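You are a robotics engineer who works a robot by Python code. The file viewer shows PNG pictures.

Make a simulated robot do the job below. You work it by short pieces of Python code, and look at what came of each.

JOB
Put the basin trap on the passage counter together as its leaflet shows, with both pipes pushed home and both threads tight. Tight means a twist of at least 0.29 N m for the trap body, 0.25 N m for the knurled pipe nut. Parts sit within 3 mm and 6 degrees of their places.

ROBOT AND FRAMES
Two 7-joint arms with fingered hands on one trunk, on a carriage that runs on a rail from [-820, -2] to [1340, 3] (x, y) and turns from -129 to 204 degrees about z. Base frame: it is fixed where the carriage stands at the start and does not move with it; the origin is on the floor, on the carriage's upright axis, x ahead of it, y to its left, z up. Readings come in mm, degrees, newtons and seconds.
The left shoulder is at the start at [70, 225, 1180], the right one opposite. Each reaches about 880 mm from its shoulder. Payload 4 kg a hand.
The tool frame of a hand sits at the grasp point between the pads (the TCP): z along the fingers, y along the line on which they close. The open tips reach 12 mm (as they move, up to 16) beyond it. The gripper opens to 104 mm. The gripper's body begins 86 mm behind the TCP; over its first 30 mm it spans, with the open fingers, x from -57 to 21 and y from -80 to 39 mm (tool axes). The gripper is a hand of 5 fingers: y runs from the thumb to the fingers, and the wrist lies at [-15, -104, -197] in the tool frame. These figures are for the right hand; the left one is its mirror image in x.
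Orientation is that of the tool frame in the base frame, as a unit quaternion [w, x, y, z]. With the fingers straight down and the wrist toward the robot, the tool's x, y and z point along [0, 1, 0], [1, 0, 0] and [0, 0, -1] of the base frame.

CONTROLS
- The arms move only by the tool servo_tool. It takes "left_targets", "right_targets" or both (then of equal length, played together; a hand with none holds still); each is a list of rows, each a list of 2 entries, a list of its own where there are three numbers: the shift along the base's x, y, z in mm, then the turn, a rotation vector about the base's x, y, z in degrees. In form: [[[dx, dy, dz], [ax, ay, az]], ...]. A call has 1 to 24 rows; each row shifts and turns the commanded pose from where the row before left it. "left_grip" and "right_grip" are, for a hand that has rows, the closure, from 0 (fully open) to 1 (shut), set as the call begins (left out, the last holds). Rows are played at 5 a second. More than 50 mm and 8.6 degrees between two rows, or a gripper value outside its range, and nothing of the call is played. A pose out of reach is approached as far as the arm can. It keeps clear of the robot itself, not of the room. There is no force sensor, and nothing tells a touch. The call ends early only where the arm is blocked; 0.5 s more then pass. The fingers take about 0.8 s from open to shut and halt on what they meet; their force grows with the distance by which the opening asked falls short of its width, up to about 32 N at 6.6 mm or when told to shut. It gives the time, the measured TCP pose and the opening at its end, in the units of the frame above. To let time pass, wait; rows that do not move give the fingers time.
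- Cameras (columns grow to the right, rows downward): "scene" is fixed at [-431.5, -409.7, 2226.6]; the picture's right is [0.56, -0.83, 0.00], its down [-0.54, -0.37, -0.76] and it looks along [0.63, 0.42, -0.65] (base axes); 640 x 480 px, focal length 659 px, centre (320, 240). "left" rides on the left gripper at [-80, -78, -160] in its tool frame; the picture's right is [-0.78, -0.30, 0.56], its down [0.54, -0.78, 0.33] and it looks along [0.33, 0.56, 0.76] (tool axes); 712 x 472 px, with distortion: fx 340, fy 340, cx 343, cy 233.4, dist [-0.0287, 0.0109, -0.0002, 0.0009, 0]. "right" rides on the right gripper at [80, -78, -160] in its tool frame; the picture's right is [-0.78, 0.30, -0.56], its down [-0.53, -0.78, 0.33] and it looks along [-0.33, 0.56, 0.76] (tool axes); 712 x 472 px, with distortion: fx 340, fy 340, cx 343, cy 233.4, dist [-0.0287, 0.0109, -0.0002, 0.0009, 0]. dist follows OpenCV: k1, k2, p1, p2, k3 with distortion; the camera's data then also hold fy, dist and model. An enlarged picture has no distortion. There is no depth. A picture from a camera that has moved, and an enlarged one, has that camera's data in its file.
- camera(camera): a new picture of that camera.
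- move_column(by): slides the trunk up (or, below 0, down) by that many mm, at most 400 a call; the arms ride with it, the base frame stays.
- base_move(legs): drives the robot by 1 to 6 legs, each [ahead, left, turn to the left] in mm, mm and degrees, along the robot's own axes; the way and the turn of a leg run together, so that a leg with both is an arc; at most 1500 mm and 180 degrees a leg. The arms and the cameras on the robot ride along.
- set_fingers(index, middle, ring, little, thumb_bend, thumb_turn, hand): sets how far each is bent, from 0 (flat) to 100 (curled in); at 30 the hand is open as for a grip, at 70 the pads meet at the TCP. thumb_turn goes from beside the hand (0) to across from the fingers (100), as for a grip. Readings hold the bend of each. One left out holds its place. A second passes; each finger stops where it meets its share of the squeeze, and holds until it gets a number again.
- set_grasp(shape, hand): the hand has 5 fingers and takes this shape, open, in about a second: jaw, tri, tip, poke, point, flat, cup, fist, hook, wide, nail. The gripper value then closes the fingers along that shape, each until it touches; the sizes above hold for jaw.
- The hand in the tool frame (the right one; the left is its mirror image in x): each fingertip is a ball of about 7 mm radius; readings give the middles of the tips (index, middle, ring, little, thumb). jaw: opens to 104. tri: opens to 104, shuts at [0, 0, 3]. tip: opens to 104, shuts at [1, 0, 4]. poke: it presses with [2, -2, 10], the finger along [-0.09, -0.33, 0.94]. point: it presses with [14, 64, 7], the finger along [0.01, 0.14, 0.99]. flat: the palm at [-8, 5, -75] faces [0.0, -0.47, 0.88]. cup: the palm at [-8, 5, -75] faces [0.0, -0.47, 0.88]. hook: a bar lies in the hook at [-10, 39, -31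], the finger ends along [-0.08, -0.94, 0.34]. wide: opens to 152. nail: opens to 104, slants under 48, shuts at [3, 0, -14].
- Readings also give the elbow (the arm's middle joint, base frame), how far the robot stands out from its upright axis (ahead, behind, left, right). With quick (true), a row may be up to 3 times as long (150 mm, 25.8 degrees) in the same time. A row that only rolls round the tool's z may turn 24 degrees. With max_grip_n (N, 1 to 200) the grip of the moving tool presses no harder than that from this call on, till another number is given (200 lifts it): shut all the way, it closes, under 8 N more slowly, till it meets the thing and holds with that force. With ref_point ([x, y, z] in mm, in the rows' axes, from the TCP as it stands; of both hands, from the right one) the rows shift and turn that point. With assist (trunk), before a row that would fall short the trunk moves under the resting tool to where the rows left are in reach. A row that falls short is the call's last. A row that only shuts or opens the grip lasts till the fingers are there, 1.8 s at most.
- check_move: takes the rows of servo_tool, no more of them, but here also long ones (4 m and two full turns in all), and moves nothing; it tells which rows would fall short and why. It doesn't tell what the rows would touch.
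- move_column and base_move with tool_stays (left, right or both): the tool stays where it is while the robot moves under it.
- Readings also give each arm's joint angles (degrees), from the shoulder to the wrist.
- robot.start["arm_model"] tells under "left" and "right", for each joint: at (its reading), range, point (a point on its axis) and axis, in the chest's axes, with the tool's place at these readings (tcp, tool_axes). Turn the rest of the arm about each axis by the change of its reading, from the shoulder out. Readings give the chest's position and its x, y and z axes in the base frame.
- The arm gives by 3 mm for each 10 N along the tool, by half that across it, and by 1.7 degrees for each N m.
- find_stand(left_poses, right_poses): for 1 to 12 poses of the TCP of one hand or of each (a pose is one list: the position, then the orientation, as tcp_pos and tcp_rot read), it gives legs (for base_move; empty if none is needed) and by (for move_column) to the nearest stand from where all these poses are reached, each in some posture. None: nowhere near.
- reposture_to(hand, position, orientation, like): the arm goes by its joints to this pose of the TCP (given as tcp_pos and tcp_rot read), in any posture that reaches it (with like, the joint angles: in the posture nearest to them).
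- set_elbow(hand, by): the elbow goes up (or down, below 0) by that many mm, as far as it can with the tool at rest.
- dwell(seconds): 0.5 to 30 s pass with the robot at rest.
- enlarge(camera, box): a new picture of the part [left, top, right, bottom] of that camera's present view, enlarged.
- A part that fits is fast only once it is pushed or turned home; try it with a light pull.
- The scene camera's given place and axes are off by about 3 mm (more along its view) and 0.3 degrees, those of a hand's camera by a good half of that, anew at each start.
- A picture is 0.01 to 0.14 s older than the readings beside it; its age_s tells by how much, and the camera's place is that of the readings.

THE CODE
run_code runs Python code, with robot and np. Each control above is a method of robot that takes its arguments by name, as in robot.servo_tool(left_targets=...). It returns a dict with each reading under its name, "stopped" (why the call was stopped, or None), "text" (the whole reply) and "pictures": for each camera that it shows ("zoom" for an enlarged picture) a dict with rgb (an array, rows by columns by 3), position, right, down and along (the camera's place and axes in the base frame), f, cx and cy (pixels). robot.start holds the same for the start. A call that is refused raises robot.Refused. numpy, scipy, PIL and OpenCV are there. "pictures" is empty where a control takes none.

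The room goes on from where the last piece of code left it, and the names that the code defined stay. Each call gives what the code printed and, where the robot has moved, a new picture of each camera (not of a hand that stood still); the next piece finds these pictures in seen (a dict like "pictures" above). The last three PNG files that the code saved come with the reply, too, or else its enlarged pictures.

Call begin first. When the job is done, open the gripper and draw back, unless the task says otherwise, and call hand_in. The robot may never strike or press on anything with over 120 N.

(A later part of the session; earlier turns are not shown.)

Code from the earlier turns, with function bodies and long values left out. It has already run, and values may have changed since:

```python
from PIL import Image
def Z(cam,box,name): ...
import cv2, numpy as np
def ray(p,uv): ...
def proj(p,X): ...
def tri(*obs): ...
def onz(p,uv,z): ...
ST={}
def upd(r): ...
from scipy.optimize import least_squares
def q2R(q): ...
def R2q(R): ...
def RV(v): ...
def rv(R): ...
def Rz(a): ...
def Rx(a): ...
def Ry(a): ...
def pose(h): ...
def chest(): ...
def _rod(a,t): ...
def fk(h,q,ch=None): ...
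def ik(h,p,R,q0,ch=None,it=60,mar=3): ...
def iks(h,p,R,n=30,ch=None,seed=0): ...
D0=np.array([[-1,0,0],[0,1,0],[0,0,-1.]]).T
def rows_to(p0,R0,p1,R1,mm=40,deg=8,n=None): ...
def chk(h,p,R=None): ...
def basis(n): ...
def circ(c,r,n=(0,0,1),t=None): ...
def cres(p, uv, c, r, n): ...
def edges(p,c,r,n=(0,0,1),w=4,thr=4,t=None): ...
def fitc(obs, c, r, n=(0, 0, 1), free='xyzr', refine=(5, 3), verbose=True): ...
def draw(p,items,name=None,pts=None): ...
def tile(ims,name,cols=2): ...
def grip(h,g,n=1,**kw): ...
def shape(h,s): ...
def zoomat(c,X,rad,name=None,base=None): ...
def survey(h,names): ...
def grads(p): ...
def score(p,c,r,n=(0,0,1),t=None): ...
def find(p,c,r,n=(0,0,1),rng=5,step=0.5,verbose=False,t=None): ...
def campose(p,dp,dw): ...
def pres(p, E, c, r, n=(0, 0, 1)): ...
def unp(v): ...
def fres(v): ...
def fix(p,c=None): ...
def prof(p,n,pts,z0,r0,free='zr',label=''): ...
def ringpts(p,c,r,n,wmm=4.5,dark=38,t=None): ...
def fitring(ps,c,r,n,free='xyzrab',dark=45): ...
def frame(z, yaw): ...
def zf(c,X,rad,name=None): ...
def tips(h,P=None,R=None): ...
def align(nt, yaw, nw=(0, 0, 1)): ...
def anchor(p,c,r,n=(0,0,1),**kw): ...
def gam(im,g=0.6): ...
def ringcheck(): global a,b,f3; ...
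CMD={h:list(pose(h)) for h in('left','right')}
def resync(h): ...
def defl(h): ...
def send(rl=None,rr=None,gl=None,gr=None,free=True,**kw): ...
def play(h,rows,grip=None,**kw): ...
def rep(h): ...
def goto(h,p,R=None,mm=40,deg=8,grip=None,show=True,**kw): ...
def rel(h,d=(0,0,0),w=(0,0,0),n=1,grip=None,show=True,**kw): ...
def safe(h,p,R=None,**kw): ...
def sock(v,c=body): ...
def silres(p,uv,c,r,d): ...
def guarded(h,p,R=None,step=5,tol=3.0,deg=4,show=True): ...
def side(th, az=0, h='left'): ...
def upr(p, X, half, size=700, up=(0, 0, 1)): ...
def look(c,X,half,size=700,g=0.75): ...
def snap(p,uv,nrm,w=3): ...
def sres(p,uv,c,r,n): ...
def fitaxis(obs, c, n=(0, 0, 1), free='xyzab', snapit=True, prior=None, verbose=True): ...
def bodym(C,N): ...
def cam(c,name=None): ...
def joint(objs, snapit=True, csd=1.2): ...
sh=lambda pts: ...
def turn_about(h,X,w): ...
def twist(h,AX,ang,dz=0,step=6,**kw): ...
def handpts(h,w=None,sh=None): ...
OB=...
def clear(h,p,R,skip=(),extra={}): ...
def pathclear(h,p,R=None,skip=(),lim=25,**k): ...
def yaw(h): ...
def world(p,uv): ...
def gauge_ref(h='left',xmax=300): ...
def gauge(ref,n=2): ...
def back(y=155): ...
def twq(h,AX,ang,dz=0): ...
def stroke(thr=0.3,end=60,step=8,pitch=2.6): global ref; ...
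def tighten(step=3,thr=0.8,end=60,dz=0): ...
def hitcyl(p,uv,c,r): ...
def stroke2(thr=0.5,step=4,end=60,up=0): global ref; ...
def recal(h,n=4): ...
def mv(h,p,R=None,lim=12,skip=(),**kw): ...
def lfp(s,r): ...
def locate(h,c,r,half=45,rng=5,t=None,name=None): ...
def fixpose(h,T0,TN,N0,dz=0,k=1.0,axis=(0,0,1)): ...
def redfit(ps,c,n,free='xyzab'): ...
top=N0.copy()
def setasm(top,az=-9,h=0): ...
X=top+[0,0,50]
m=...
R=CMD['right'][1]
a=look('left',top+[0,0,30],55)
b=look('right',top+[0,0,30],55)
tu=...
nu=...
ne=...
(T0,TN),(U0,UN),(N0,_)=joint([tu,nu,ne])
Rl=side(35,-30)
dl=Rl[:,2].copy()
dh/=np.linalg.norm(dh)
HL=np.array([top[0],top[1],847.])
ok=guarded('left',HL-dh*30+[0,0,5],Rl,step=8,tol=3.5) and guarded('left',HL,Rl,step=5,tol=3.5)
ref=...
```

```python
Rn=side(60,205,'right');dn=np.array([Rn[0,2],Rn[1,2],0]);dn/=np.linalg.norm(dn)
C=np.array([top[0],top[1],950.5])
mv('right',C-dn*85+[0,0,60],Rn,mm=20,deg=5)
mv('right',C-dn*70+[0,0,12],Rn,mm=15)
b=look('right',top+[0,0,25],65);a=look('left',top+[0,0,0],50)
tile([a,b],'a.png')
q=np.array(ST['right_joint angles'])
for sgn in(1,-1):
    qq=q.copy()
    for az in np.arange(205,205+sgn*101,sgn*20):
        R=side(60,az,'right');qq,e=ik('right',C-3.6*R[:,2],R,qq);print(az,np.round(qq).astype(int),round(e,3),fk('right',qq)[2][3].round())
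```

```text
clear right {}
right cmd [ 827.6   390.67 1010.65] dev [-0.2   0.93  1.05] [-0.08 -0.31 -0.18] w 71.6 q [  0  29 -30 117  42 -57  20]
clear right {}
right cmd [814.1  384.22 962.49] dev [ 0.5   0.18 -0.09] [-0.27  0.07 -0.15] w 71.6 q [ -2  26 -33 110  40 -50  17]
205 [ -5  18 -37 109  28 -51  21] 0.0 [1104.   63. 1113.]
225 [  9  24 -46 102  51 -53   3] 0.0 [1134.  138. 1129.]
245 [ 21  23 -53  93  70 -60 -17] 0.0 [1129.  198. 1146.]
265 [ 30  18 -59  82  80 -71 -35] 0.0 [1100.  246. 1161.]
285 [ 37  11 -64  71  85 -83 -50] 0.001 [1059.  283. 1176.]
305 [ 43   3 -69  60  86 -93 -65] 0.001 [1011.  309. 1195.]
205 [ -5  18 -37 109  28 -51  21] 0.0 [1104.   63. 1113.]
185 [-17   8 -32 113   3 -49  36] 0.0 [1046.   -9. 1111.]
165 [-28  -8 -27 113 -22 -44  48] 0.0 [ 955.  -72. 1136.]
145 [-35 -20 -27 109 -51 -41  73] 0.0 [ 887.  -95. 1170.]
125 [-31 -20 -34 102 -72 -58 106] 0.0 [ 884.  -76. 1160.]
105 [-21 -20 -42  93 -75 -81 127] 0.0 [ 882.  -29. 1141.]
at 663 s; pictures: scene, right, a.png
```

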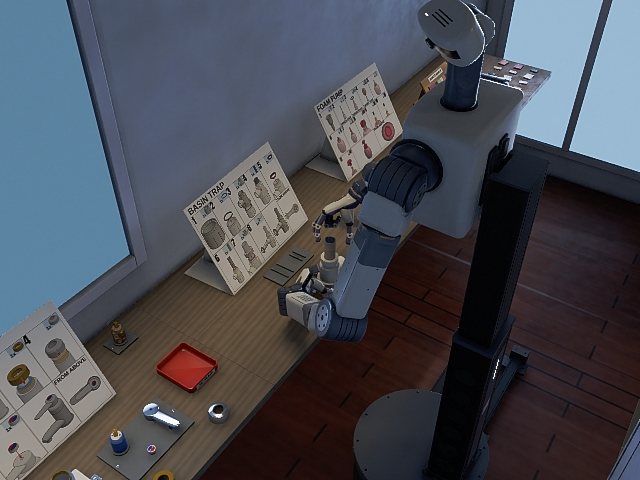

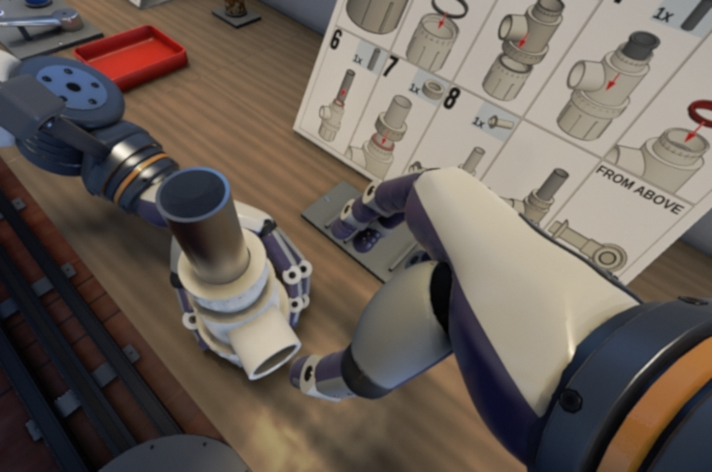

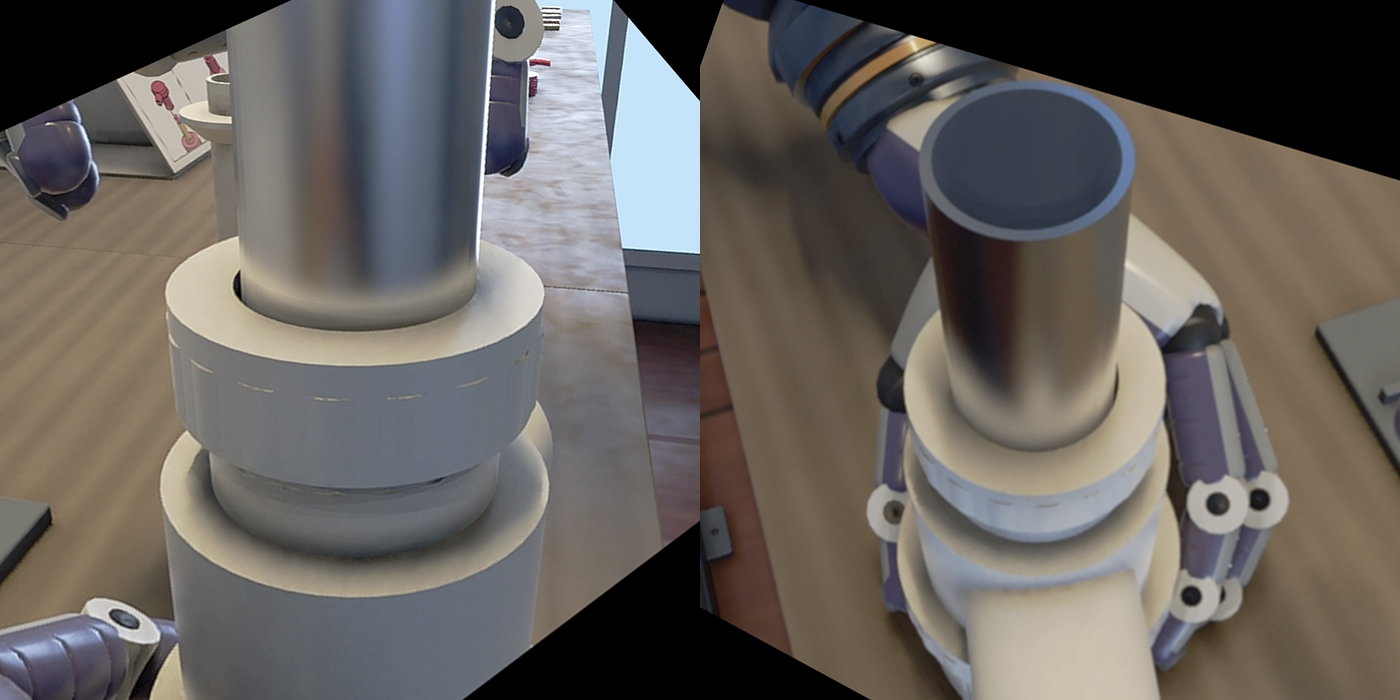

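```python
nu=dict(c=top+[0,0,12.9],n=(0,0,1),sd=(5,1.5,2),obs=[(a,'c',0,25.5,[(166,295),(230,347),(355,365),(480,345),(544,290)]),(a,'s',-40,28.8,[(165,540),(178,690),(545,540),(533,690)]),(b,'c',0,25.5,sh([(904,385),(940,460),(1035,496),(1130,462),(1166,385)])),(b,'c',62.5,16,sh([(920,160),(955,100),(1027,80),(1100,100),(1136,160),(1100,222),(1027,241),(955,220)]))])
(U0,UN),=joint([nu])
cb,_=fitaxis([o for o in nu['obs'] if o[0] is b],U0,free='xy')
C=np.array([(U0[0]+cb[0])/2,(U0[1]+cb[1])/2,950.6]);print(C)
tg=C-3.6*Rn[:,2]
top[:2]=C[:2];setasm(top,h=1021);OB['nutc']=(C[0],C[1],26,959)
print(clear('right',tg,Rn))
ok=guarded('right',tg-dn*35+[0,0,4],step=8,tol=3.5) and guarded('right',tg,step=5,tol=3.5)
a=look('left',C,55);b=look('right',C+[0,0,20],65)
tile([a,b],'a.png');print(gauge(ref))
```

```text
obj 0 [748.64 352.88 958.26] tilt [ 0.26 -0.39] [1.3, 3.0, 0.4, 0.7]
shifts [-0.5 -0.6  0.9  0.6  0.7 -0.5]
axis [747.87 352.01 958.26] [0. 0. 1.] [1.2, 1.1]
[748.26 352.44 950.6 ]
{'outlet': 221.3148029065527, 'tray': 358.5229866298292, 'pump': 449.74672181976, 'ring': 407.2057272673207, 'asm': 54.76573240490308, 'asm2': 15.07717360994657, 'asm3': 13.720616933896522, 'sock': 24.58133950421142, 'asm4': 9.29951564325335, 'nutc': 9.407704397781025, 'table': 118.00358983848616, 'leaflet': 217.22318570163105}
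right cmd [781.61 367.99 957.72] dev [-0.51  0.41 -0.82] [-0.24 -0.04 -0.15] w 71.6 q [ -4  22 -35 110  34 -51  19]
right cmd [749.89 353.2  953.72] dev [ 0.81  0.7  -0.32] [-0.24 -0.04 -0.15] w 71.6 q [ -5  18 -37 110  27 -51  21]
(array([-0.02,  0.09, -0.18]), array([-0.04,  0.05, -0.01]), 206, np.float64(0.011724050803226676))
at 671 s; pictures: scene, right, a.png
```

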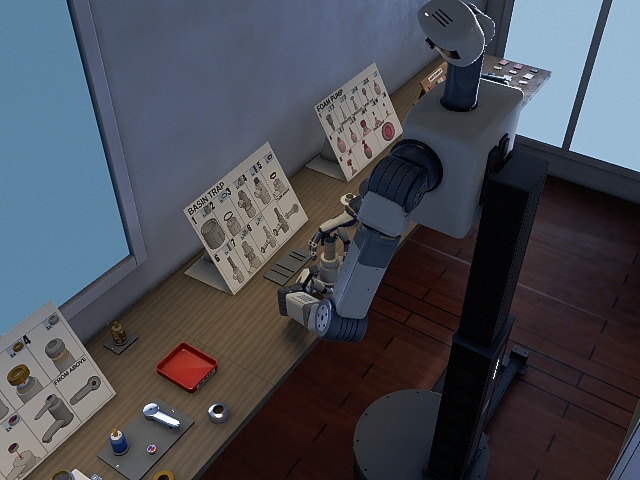

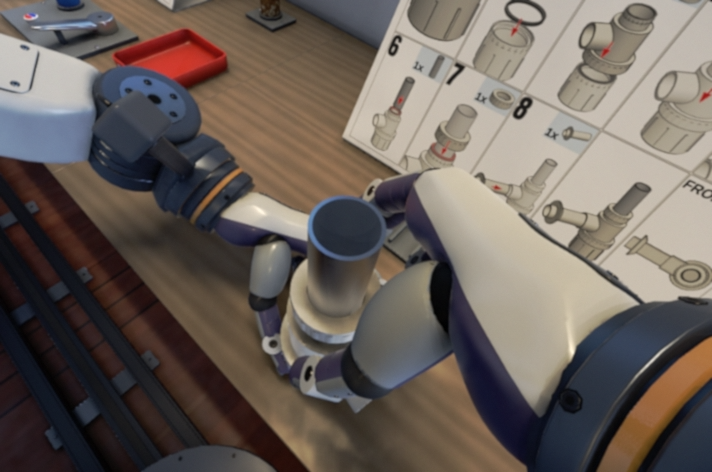

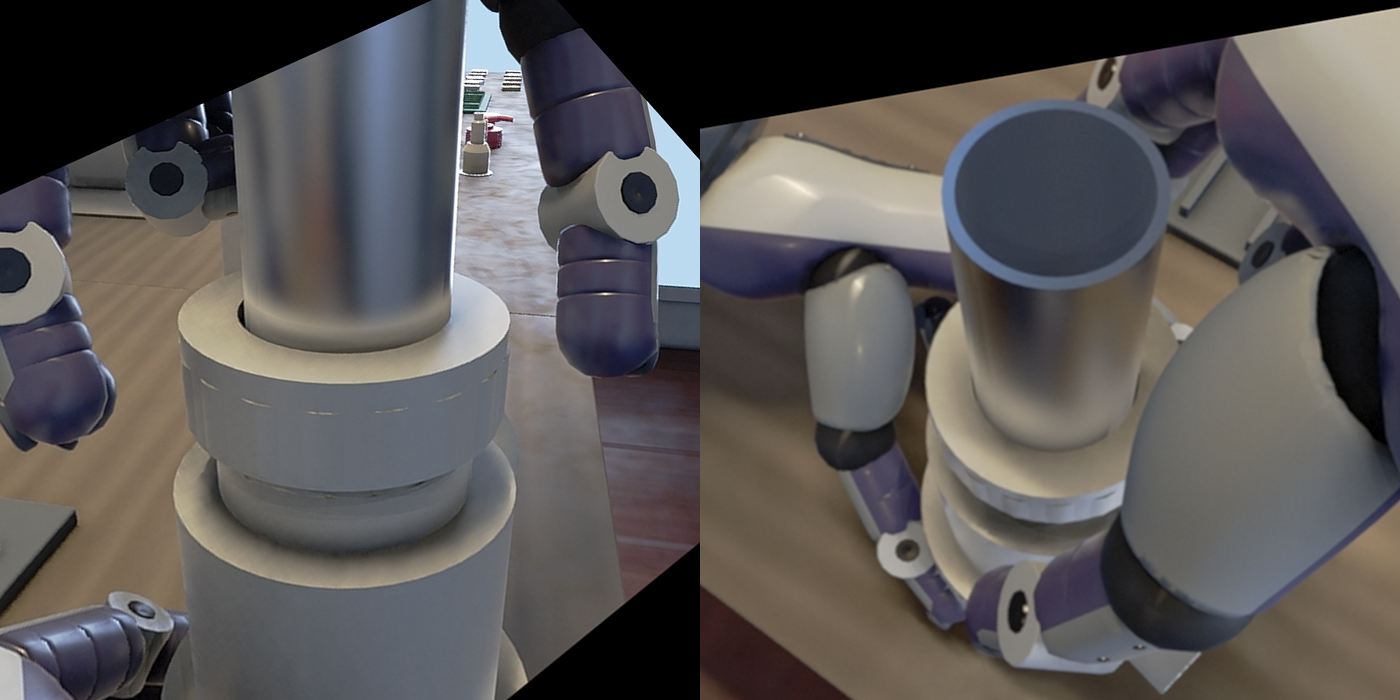

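```python
def azr():
    z=CMD['right'][1][:,2];return np.degrees(np.arctan2(z[1],z[0]))%360
AN=C.copy()
def nutz(show=None):
    p=look('left',np.array([AN[0],AN[1],950.]),50,600)
    return p
def nstroke(thr=0.4,step=5,start=285,end=185,F=16,press=1.2,pitch=2.8):
    grip('right',0.33)
    twist('right',AN,start-azr(),step=7)
    grip('right',0.45);grip('right',1,max_grip_n=F);grip('right',1,n=2)
    if press: rel('right',[0,0,-press],free=False,show=False)
    g=gauge(ref,1);log=[('0',round(g[1][2],2).item(),ST['right_grip_width'])];done=False
    while azr()>end+1:
        twq('right',AN,-step,dz=-step*pitch/360);g=gauge(ref,1);d,w=defl('right');log.append((round(azr()),round(g[1][2],2).item(),round(w[2],1).item()))
        if abs(g[1][2])>thr or np.linalg.norm(d)>5 or np.abs(g[1][:2]).max()>1.0: done=True;print('RISE');break
    print(log);print('  gauge',g[0],g[1],'dev',d,w,'w',ST['right_grip_width'],ST['right_fingertips'][:2],ST['right_fingertips'][4])
    if press and not done: rel('right',[0,0,press],free=False,show=False)
    return done
i0=nutz()
done=nstroke()
tile([i0,nutz(),look('right',C+[0,0,20],65,600)],'a.png',3)
```

```text
right cmd [747.79 354.18 953.72] dev [0.01 0.82 0.28] [0.05 0.26 0.31] w 69.0 q [ 34  10 -59  71  80 -86 -51]
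[('0', 0.04, 41.4), (280, -0.06, 0.4), (275, -0.04, 0.4), (270, -0.05, 0.1), (265, -0.05, 0.2), (260, -0.05, 0.1), (255, -0.08, 0.2), (250, -0.06, 0.1), (245, -0.06, 0.1), (240, -0.08, -0.1), (235, -0.05, -0.0), (230, -0.07, 0.1), (225, -0.06, 0.2), (220, -0.1, 0.0), (215, -0.14, 0.1), (210, -0.17, 0.0), (205, -0.19, 0.3), (200, -0.22, 0.3), (195, -0.19, 0.2), (190, -0.2, -0.1), (185, -0.2, 0.0)]
  gauge [-0.51 -1.14  0.05] [ 0.22 -0.28 -0.2 ] dev [1.25 0.9  1.36] [0.06 0.03 0.03] w 39.8 [[8.7, 26.2, 4.4], [-8.4, 26.4, 3.9]] [0.0, -31.8, 3.0]
at 693 s; pictures: scene, right, a.png
```

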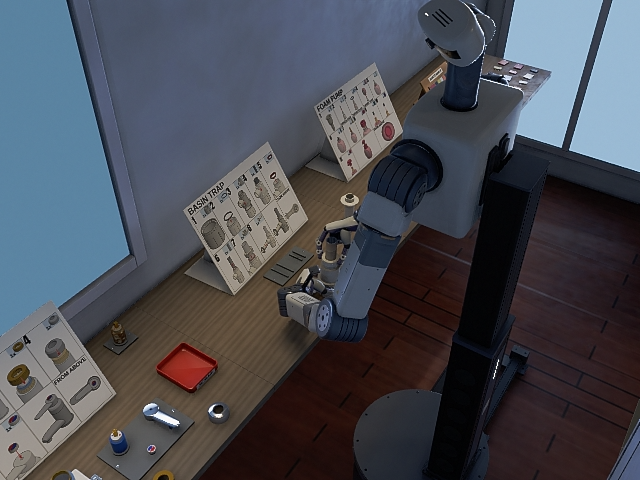

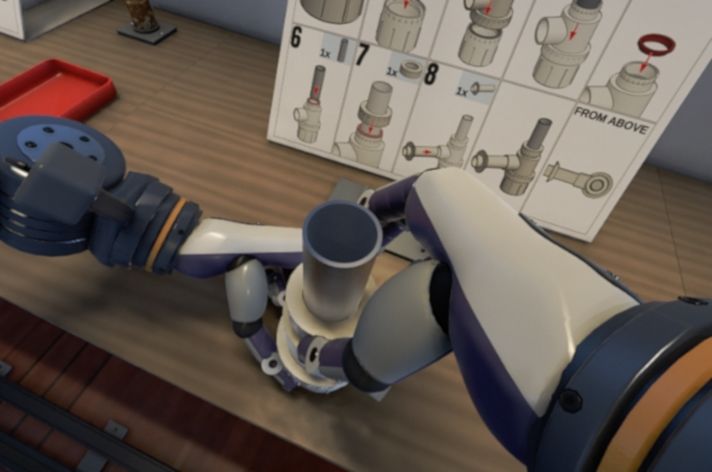

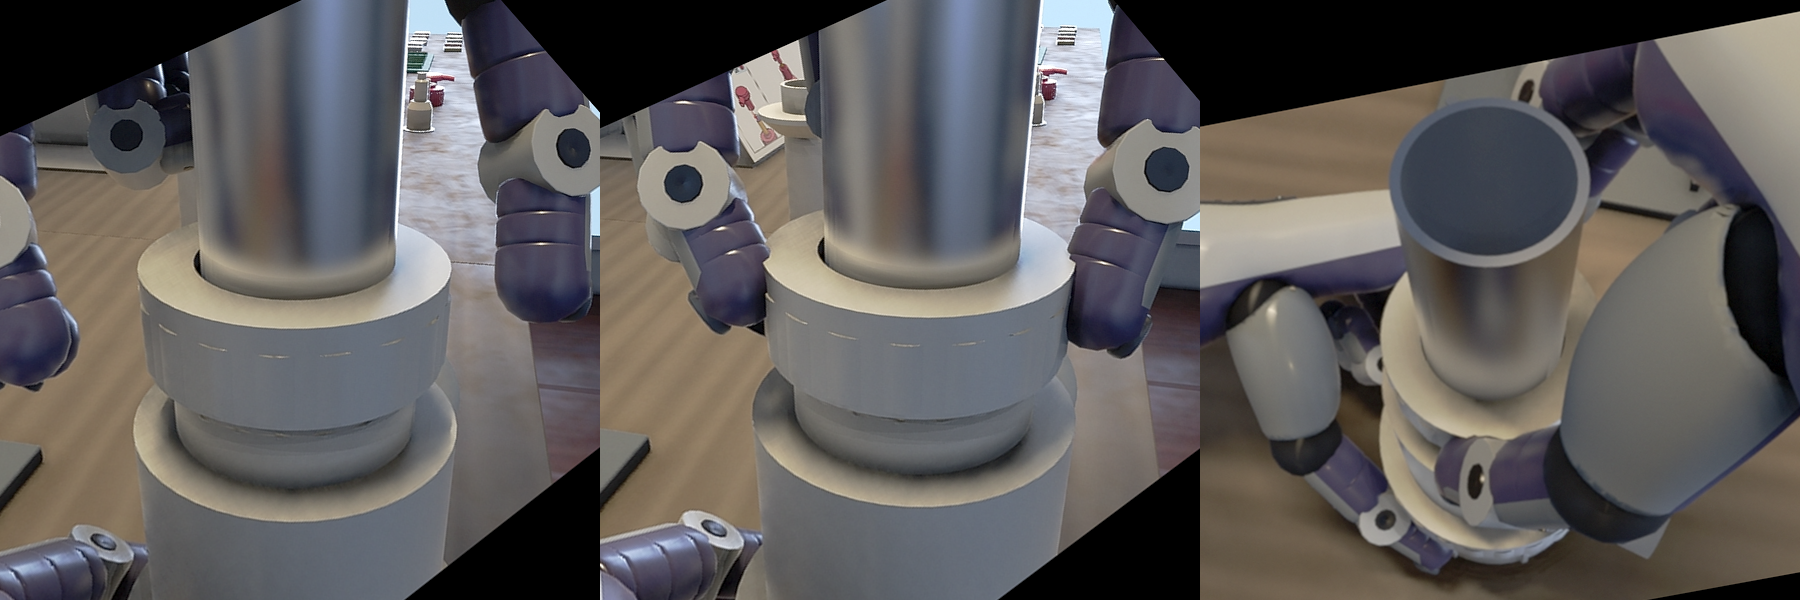

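```python
def feel():
    T=np.array(ST['right_fingertips']);yf=T[:2,1].mean();yt=T[4,1]
    c=least_squares(lambda c:np.hypot(yf-c,7.8)-(c-yt),0.).x[0]
    return c
def recentre(c):
    global AN
    y=CMD['right'][1][:,1];y=np.array([y[0],y[1],0]);cur=CMD['right'][0]+CMD['right'][1]@np.array([0,c,3.6])
    AN=AN+y*((cur-AN)@y)
def centre_hand():
    p=np.array([AN[0],AN[1],0])-CMD['right'][1]@np.array([0,0,3.6]);goto('right',[p[0],p[1],CMD['right'][0][2]],show=False)
def nstroke(thr=0.4,step=5,start=285,end=185,F=16,press=0.8,pitch=2.6,reseat=False):
    global ref
    grip('right',0.36)
    if reseat:
        grip('left',0.33);ref=gauge_ref();grip('left',1,max_grip_n=8);grip('left',1,n=2);grip('left',1,max_grip_n=28);grip('left',1,n=2)
    centre_hand();grip('right',0.45);grip('right',1,max_grip_n=4);grip('right',1,n=2);c1=feel();recentre(c1)
    grip('right',0.34);centre_hand()
    twist('right',AN,start-azr(),step=7)
    grip('right',0.45);grip('right',1,max_grip_n=4);grip('right',1,n=2);c2=feel();recentre(c2)
    grip('right',1,max_grip_n=F);grip('right',1,n=2);print('feel',round(c1,1),round(c2,1),round(feel(),1),AN)
    if press: rel('right',[0,0,-press],free=False,show=False)
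    g=gauge(ref,1);log=[('0',round(g[1][2],2).item(),ST['right_grip_width'])];done=False
    while azr()>end+1:
        twq('right',AN,-step,dz=-step*pitch/360);g=gauge(ref,1);d,w=defl('right');log.append((round(azr()),round(g[1][2],2).item(),round(w[2],1).item()))
        if abs(g[1][2])>thr or np.linalg.norm(d)>5 or np.abs(g[1][:2]).max()>1.0: done=True;print('RISE');break
    print(log);print('  gauge',g[0],g[1],'dev',d,w,'z',CMD['right'][0][2])
    if press and not done: rel('right',[0,0,press],free=False,show=False)
    return done
ims=[]
done=nstroke(reseat=True);ims.append(nutz())
if not done: done=nstroke();ims.append(nutz())
tile(ims+[look('right',C+[0,0,20],65,600)],'a.png',3)
```

```text
right cmd [747.73 353.39 953.11] dev [ 0.77 -0.59  0.99] [-0.   -0.08  0.05] w 70.1 q [ 39  12 -67  72  87 -81 -50]
feel -0.9 -1.4 -0.6 [749.58 351.81 950.6 ]
[('0', 0.02, 42.9), (280, -0.05, 0.1), (275, -0.09, -0.1), (270, -0.08, 0.1), (265, -0.06, 0.1), (260, -0.06, -0.0), (255, -0.06, 0.2), (250, -0.07, -0.0), (245, -0.09, -0.1), (240, -0.05, 0.2), (235, -0.08, 0.1), (230, -0.09, 0.1), (225, -0.06, 0.1), (220, -0.08, 0.2), (215, -0.04, 0.2), (210, -0.06, 0.3), (205, -0.05, 0.1), (200, -0.08, 0.0), (195, -0.08, 0.1), (190, -0.07, 0.3), (185, -0.08, 0.1)]
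  gauge [ 0.03 -0.28  0.28] [-0.03  0.13 -0.08] dev [1.14 0.74 0.92] [0.08 0.05 0.13] z 951.5848991858497
right cmd [749.12 353.01 952.78] dev [1.58 0.29 1.02] [-0.09  0.18  0.06] w 68.9 q [ 40  13 -69  72  89 -79 -50]
feel -0.5 0.0 -0.3 [749.57 351.3  950.6 ]
[('0', 0.03, 42.0), (280, -0.05, 0.0), (275, -0.05, 0.1), (270, -0.08, 0.1), (265, -0.07, 0.1), (260, -0.06, 0.2), (255, -0.07, -0.0), (250, -0.08, 0.0), (245, -0.06, 0.0), (240, -0.07, -0.0), (235, -0.08, 0.0), (230, -0.07, 0.0), (225, -0.08, -0.3), (220, -0.06, -0.0), (215, -0.06, -0.1), (210, -0.08, 0.1), (205, -0.07, -0.0), (200, -0.07, -0.1), (195, -0.06, -0.0), (190, -0.08, -0.0), (185, -0.06, -0.1)]
  gauge [ 0.37 -0.33  0.23] [ 0.02  0.09 -0.06] dev [1.67 0.85 0.85] [ 0.14  0.04 -0.11] z 951.2537162169455
at 756 s; pictures: scene, a.png
```

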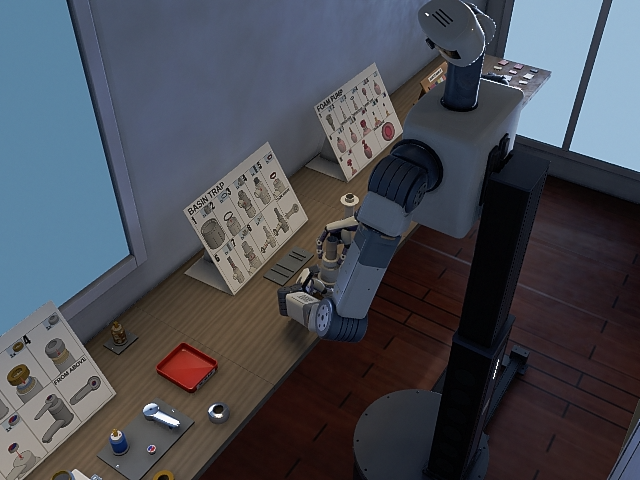

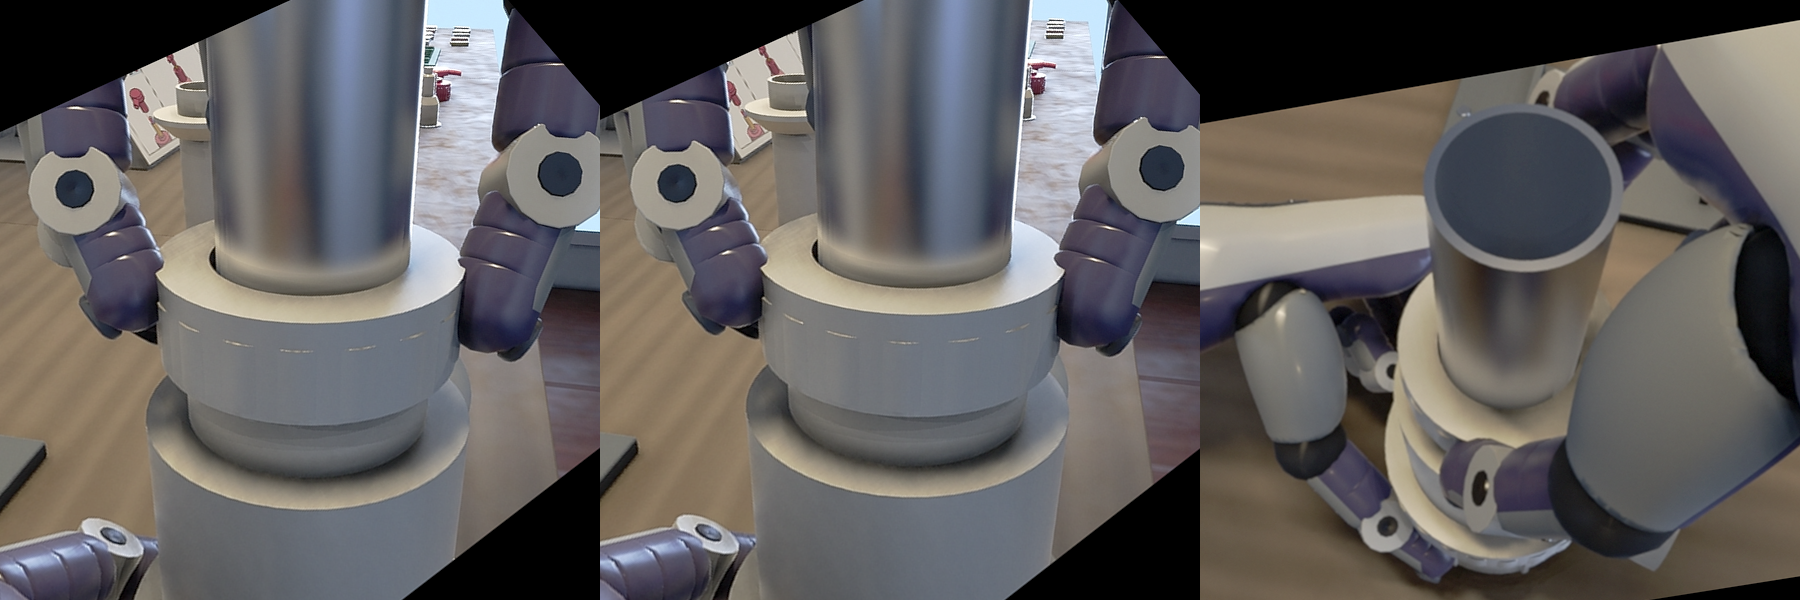

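```python
rel('right',[0,0,-0.8],free=False,show=False)
ims=[]
for c in range(4):
    done=nstroke(thr=0.3);ims.append(nutz())
    if done: break
tile(ims,'a.png',2)
```

```text
right cmd [749.13 353.41 951.51] dev [ 1.07 -0.31  1.89] [-0.03  0.24 -0.08] w 71.5 q [ 41  14 -72  72  91 -77 -50]
feel 0.2 -0.1 -0.3 [749.8  351.47 950.6 ]
[('0', 0.01, 42.5), (280, -0.03, 0.3), (275, -0.02, 0.3), (270, -0.09, 0.0), (265, -0.04, 0.2), (260, -0.04, -0.1), (255, -0.05, 0.1), (250, -0.07, 0.2), (245, -0.06, 0.0), (240, -0.06, 0.1), (235, -0.07, 0.0), (230, -0.1, -0.1), (225, -0.07, 0.3), (220, -0.07, 0.2), (215, -0.07, 0.0), (210, -0.07, 0.1), (205, -0.09, 0.0), (200, -0.08, -0.2), (195, -0.06, 0.2), (190, -0.09, 0.1), (185, -0.09, 0.0)]
  gauge [ 0.61 -0.51  0.73] [-0.18  0.14 -0.09] dev [1.47 1.11 1.91] [ 0.31 -0.16  0.01] z 949.9876542563763
right cmd [749.38 354.28 951.15] dev [0.12 0.22 1.65] [-0.1   0.22 -0.12] w 68.8 q [ 42  14 -74  72  93 -76 -50]
feel 0.7 -0.2 -0.9 [750.06 352.38 950.6 ]
[('0', -0.05, 42.4), (280, -0.07, 0.1), (275, -0.07, -0.0), (270, -0.06, 0.1), (265, -0.06, 0.1), (260, -0.04, 0.0), (255, -0.06, 0.1), (250, -0.05, 0.1), (245, -0.05, 0.2), (240, -0.05, -0.0), (235, -0.04, 0.2), (230, -0.07, 0.1), (225, -0.06, -0.0), (220, -0.08, -0.1), (215, -0.05, 0.1), (210, -0.09, 0.1), (205, -0.05, -0.1), (200, -0.06, -0.1), (195, -0.05, -0.3), (190, -0.06, 0.2), (185, -0.1, 0.2)]
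  gauge [ 0.38 -0.45  0.56] [-0.07  0.16 -0.1 ] dev [ 0.75 -1.23  1.87] [ 0.23 -0.01  0.17] z 949.6261380678174
right cmd [749.61 353.96 951.09] dev [ 0.29 -0.06  2.01] [-0.21  0.   -0.21] w 68.8 q [ 44  14 -77  72  96 -74 -50]
feel -0.3 0.1 1.0 [749.98 352.   950.6 ]
[('0', 0.06, 42.4), (280, -0.02, -0.0), (275, -0.06, 0.2), (270, -0.08, 0.1), (265, -0.06, 0.1), (260, -0.05, 0.1), (255, -0.07, 0.1), (250, -0.08, 0.2), (245, -0.09, 0.3), (240, -0.06, 0.2), (235, -0.05, -0.0), (230, -0.06, -0.2), (225, -0.05, 0.0), (220, -0.06, 0.1), (215, -0.06, 0.1), (210, -0.08, -0.1), (205, -0.06, 0.2), (200, -0.09, 0.1), (195, -0.08, 0.0), (190, -0.05, -0.3), (185, -0.11, 0.0)]
  gauge [ 0.68 -0.34  0.67] [-0.11  0.1  -0.11] dev [ 0.73 -1.33  2.24] [ 0.18 -0.11  0.02] z 949.5649772359553
right cmd [749.66 353.72 950.71] dev [-0.06 -0.62  0.59] [-0.04  0.29 -0.12] w 68.6 q [ 46  15 -80  72  98 -72 -50]
feel 0.0 0.0 -0.0 [750.12 351.88 950.6 ]
RISE
[('0', -0.07, 42.8), (280, -0.06, 0.1), (275, -0.05, 0.2), (270, -0.06, -0.0), (265, -0.06, 0.3), (260, -0.07, 0.2), (255, -0.06, 0.2), (250, -0.06, 0.2), (245, -0.07, 0.2), (240, -0.07, 0.2), (235, -0.06, 0.2), (230, -0.05, 0.1), (225, -0.07, 0.2), (220, -0.06, 0.2), (215, -0.09, 0.1), (210, -0.07, 0.0), (205, -0.0, 0.3), (200, -0.04, 0.3), (195, -0.04, 0.2)]
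  gauge [ 0.59 -0.52  0.42] [-0.15  0.17 -0.04] dev [ 2.14 -1.15  5.44] [0.17 0.03 0.25] z 949.2622481962795
at 875 s; pictures: scene, right, a.png
```

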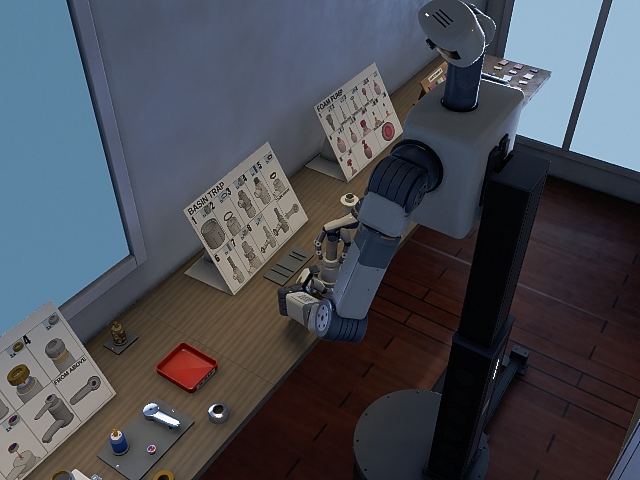

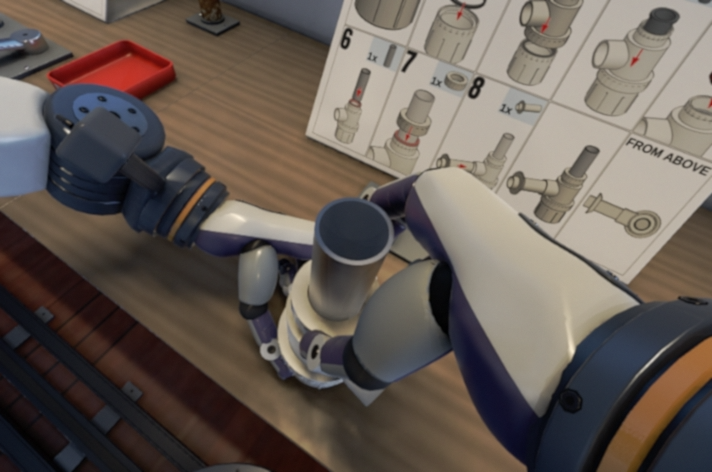

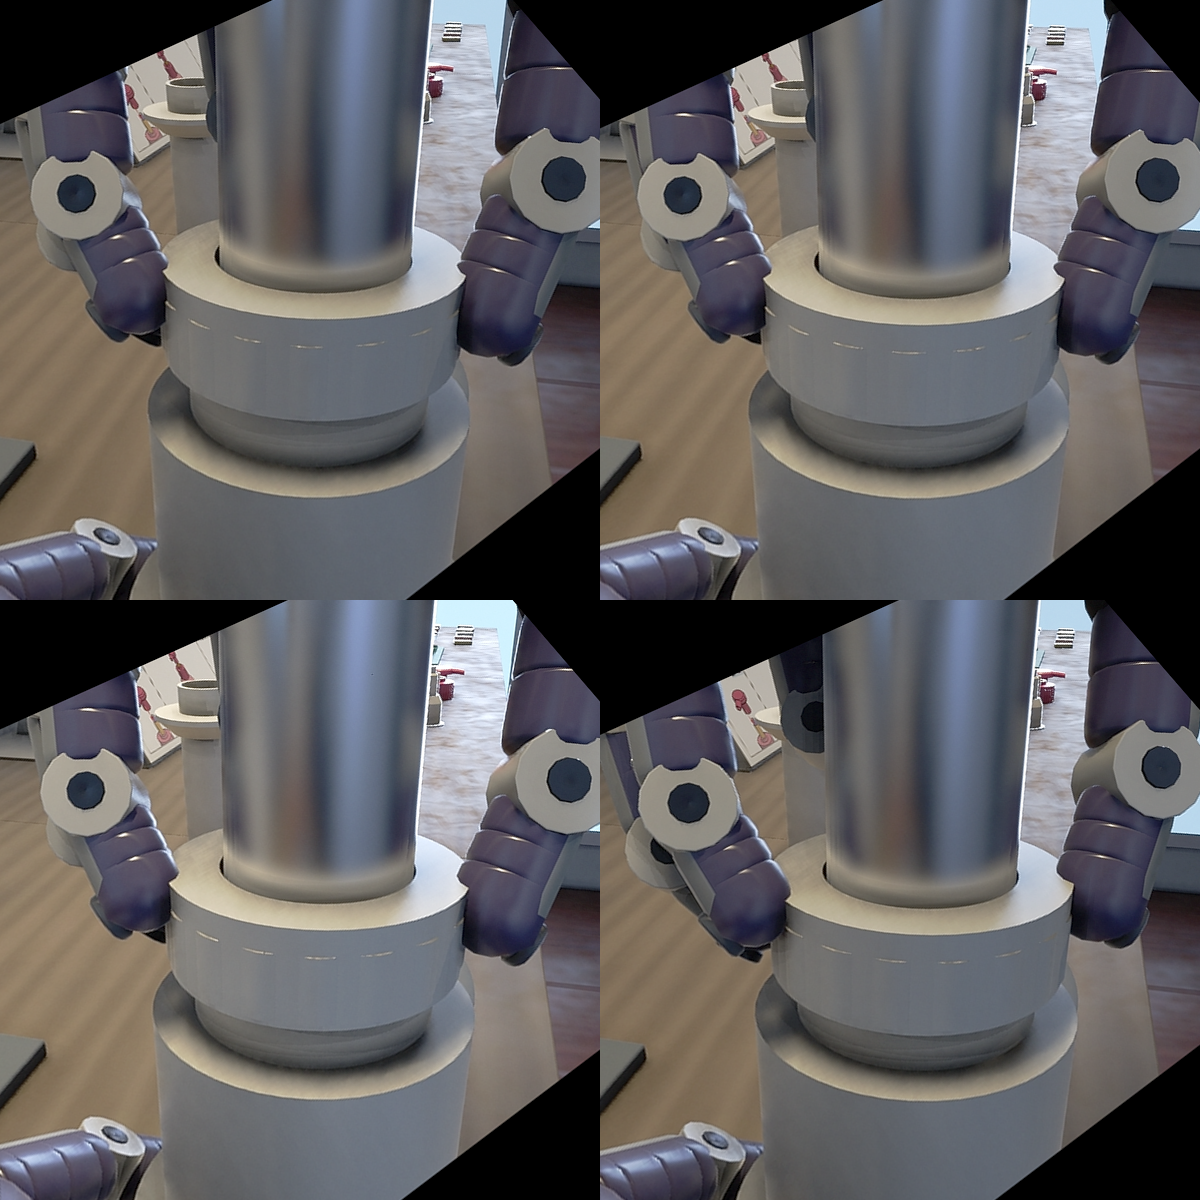

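```python
grip('right',0.34)
recal('right',6)
p=CMD['right'][0].copy();print(p)
guarded('right',[p[0],p[1],948.8],step=2,tol=3.5)
i0=nutz()
done=nstroke(thr=0.3,press=0)
tile([i0,nutz()],'a.png',2)
```

```text
recal right [ 1.34 -0.65  2.55] [0.05 0.04 0.29]
[753.3  351.7  951.82]
right cmd [753.3 351.7 948.8] dev [-1.   0.1  1.1] [-0. -0. -0.] w 69.3 q [  3  28 -54 112  10 -44  56]
right cmd [749.71 353.6  949.02] dev [-1.61 -0.6  -0.52] [-0.1   0.28 -0.32] w 68.7 q [ 48  15 -84  71 102 -70 -52]
feel 0.0 -0.9 -1.3 [751.05 352.11 950.6 ]
[('0', -0.07, 43.0), (280, -0.07, 0.1), (275, -0.05, 0.1), (270, -0.07, -0.1), (265, -0.07, -0.1), (260, -0.05, 0.1), (255, -0.08, -0.1), (250, -0.06, -0.2), (245, -0.07, -0.3), (240, -0.08, -0.1), (235, -0.08, -0.2), (230, -0.06, -0.2), (225, -0.07, -0.2), (220, -0.07, -0.0), (215, -0.05, -0.2), (210, -0.09, -0.2), (205, -0.09, -0.2), (200, -0.09, -0.2), (195, -0.06, -0.3), (190, -0.09, -0.4), (185, -0.08, -0.1)]
  gauge [ 0.7  -0.15  0.81] [-0.13  0.13 -0.08] dev [0.74 0.22 2.  ] [-0.02  0.35 -0.07] z 948.3027777777792
at 909 s; pictures: scene, right, a.png
```

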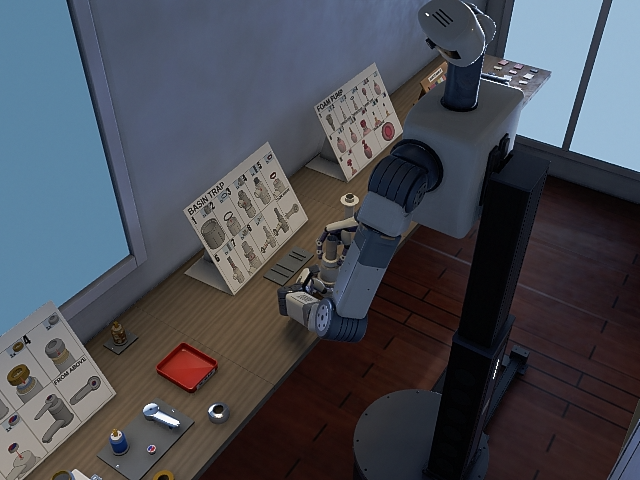

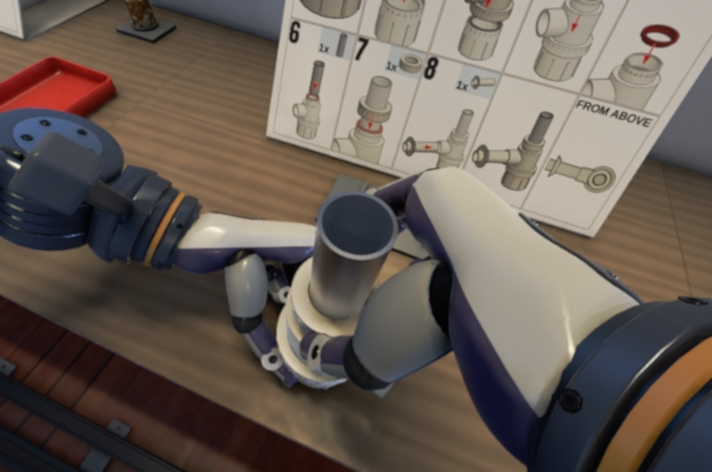

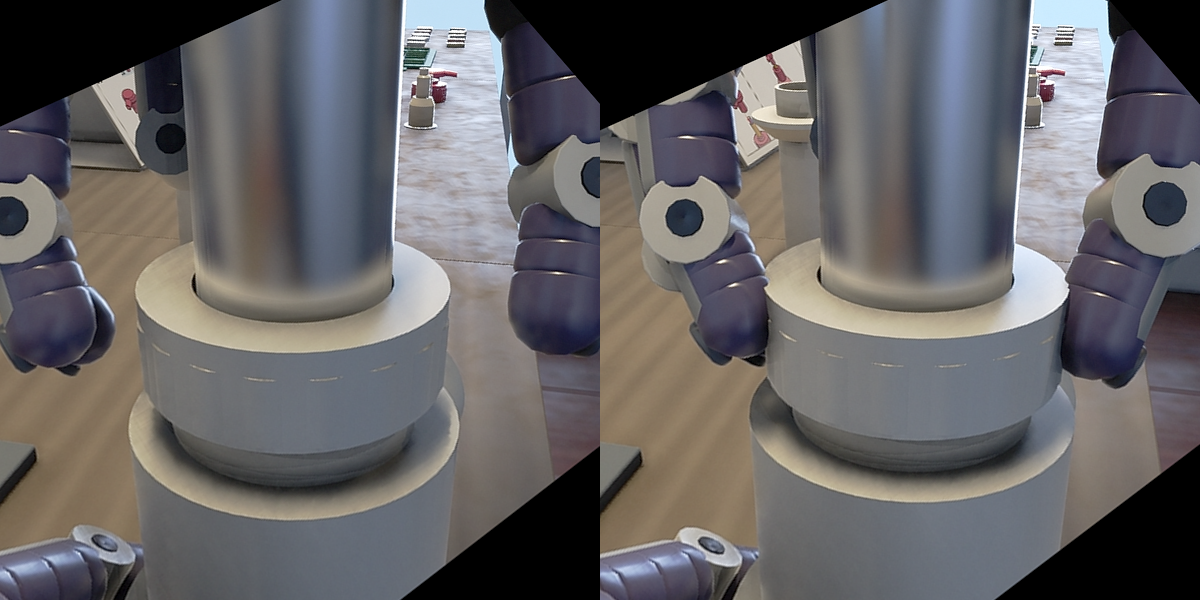

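```python
import inspect
print(rep('left'),rep('right'),AN,azr())
```

```text
left cmd [750.59 354.61 847.  ] dev [ 1.31 -1.41  0.5 ] [-0.17  0.27 -0.19] w 47.3 q [  6  25 -43  70 108 -42 -39]
right cmd [752.76 353.18 948.3 ] dev [0.74 0.22 2.  ] [-0.02  0.35 -0.07] w 41.7 q [ -2  24 -52 113  -4 -48  67]
None None [751.05 352.11 950.6 ] 185.0
at 909 s; pictures: none, as the robot has not moved
```

```python
grip('right',0.36)
rel('right',[0,0,-1.0],free=False)
done=nstroke(thr=0.3,press=0)
print(done);rep('right')
p=nutz();Image.fromarray(p['rgb']).save('nut.png')
```

```text
right cmd [752.76 353.18 947.3 ] dev [-0.16 -1.08  1.  ] [-0.15  0.2  -0.15] w 67.8 q [ -2  24 -52 112  -4 -48  67]
right cmd [750.63 355.07 947.53] dev [ 0.17 -0.37  0.67] [ 0.07  0.08 -0.29] w 68.3 q [ 50  15 -87  71 105 -68 -52]
feel 1.3 -0.3 -0.3 [751.33 353.43 950.6 ]
[('0', 0.02, 42.5), (280, -0.07, -0.1), (275, -0.06, 0.0), (270, -0.09, 0.1), (265, -0.06, 0.2), (260, -0.07, 0.3), (255, -0.09, 0.1), (250, -0.05, 0.1), (245, -0.08, 0.0), (240, -0.07, 0.0), (235, -0.06, -0.0), (230, -0.08, -0.1), (225, -0.06, -0.0), (220, -0.07, -0.2), (215, -0.07, 0.2), (210, -0.07, 0.1), (205, -0.06, -0.2), (200, -0.08, 0.0), (195, -0.14, 0.1), (190, -0.13, 0.1), (185, -0.22, 0.2)]
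  gauge [0.14 0.07 0.06] [-0.08  0.18 -0.22] dev [ 0.44 -0.04  0.29] [-0.39  0.14  0.21] z 946.8064670138947
False
right cmd [753.06 353.84 946.81] dev [ 0.44 -0.04  0.29] [-0.39  0.14  0.21] w 41.2 q [  1  26 -55 112  -4 -48  71]
at 938 s; pictures: scene, nut.png
```

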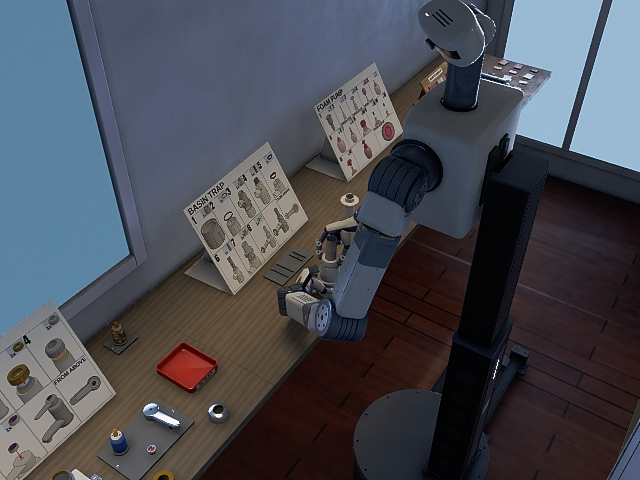

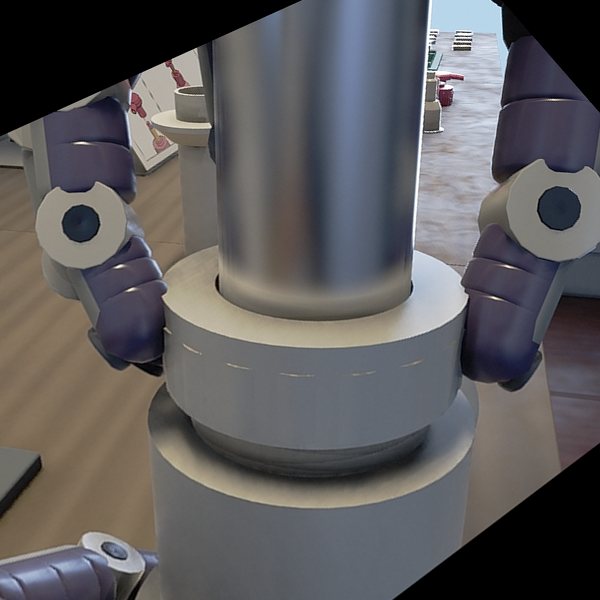

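```python
done=nstroke(thr=0.72,step=3,start=270,end=190,F=24,press=0)
print(done);rep('right')
g=gauge(ref,3);print(g, -g[1][2]/1.7)
p=nutz();Image.fromarray(p['rgb']).save('nut.png')
```

```text
right cmd [751.38 355.46 947.14] dev [-0.18 -0.36  0.56] [ 0.17  0.13 -0.25] w 69.0 q [ 50  22 -91  79 106 -54 -41]
feel 0.2 0.9 0.1 [750.43 353.52 950.6 ]
RISE
[('0', -0.09, 39.7), (267, -0.2, 0.2), (264, -0.24, 0.2), (261, -0.33, 0.3), (258, -0.35, 0.0), (255, -0.41, 0.6), (252, -0.48, 0.4), (249, -0.53, 0.5), (246, -0.62, 0.3), (243, -0.67, 0.6), (240, -0.77, 0.4)]
  gauge [ 0.28 -0.31  0.07] [-0.04  0.17 -0.77] dev [ 0.48 -0.93  1.77] [0.02 0.07 0.4 ] z 946.9257846408454
True
right cmd [752.22 354.73 946.93] dev [ 0.48 -0.93  1.77] [0.02 0.07 0.4 ] w 39.3 q [ 49  32 -96  95  84 -28  -2]
(array([ 0.12, -0.22,  0.01]), array([-0.03,  0.15, -0.8 ]), 155, np.float64(0.013330216829767236)) 0.47227938348884074
at 958 s; pictures: scene, right, nut.png
```

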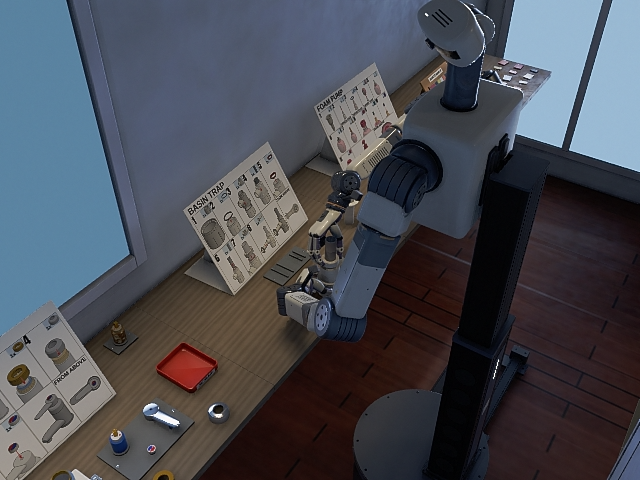

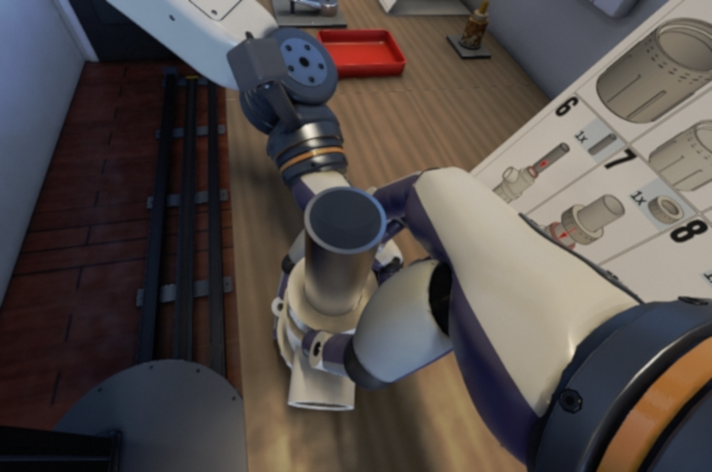

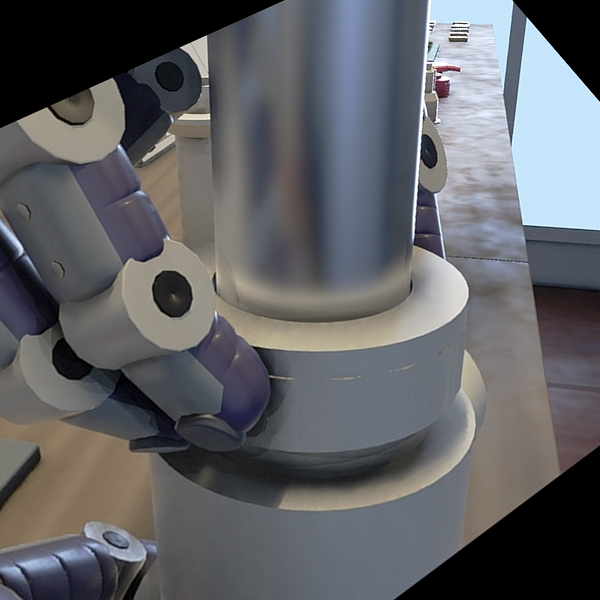

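```python
twq('right',AN,1.5);g=gauge(ref,2);print(g[0],g[1])
grip('right',1,max_grip_n=8)
grip('right',0.34);g=gauge(ref,2);print(g[0],g[1]);rep('right')
print(OB)
p=nutz();Image.fromarray(p['rgb']).save('nut.png')
```

```text
[ 0.12 -0.3   0.07] [-0.01  0.14 -0.73]
[-0.08  0.08 -0.19] [0.06 0.   0.03]
right cmd [752.19 354.77 946.93] dev [0.91 0.13 1.87] [ 0.16  0.13 -0.44] w 69.1 q [ 49  32 -96  95  86 -28  -3]
{'outlet': (1059, 480, 29, 929), 'tray': (290, 470, 90, 850), 'pump': (1385, 450, 45, 930), 'ring': (300, 320, 30, 840), 'asm': (np.float64(748.2562518890184), np.float64(352.4424684987707), 36, np.float64(883.8)), 'asm2': (np.float64(748.2562518890184), np.float64(352.4424684987707), 29, np.float64(928.8)), 'asm3': (np.float64(748.2562518890184), np.float64(352.4424684987707), 22, np.float64(948.8)), 'sock': (np.float64(785.7884088316335), np.float64(346.497958827242), 24, np.float64(921.8)), 'asm4': (np.float64(748.2562518890184), np.float64(352.4424684987707), 16, 1021), 'nutc': (np.float64(748.2562518890184), np.float64(352.4424684987707), 26, 959)}
at 960 s; pictures: scene, right, nut.png
```

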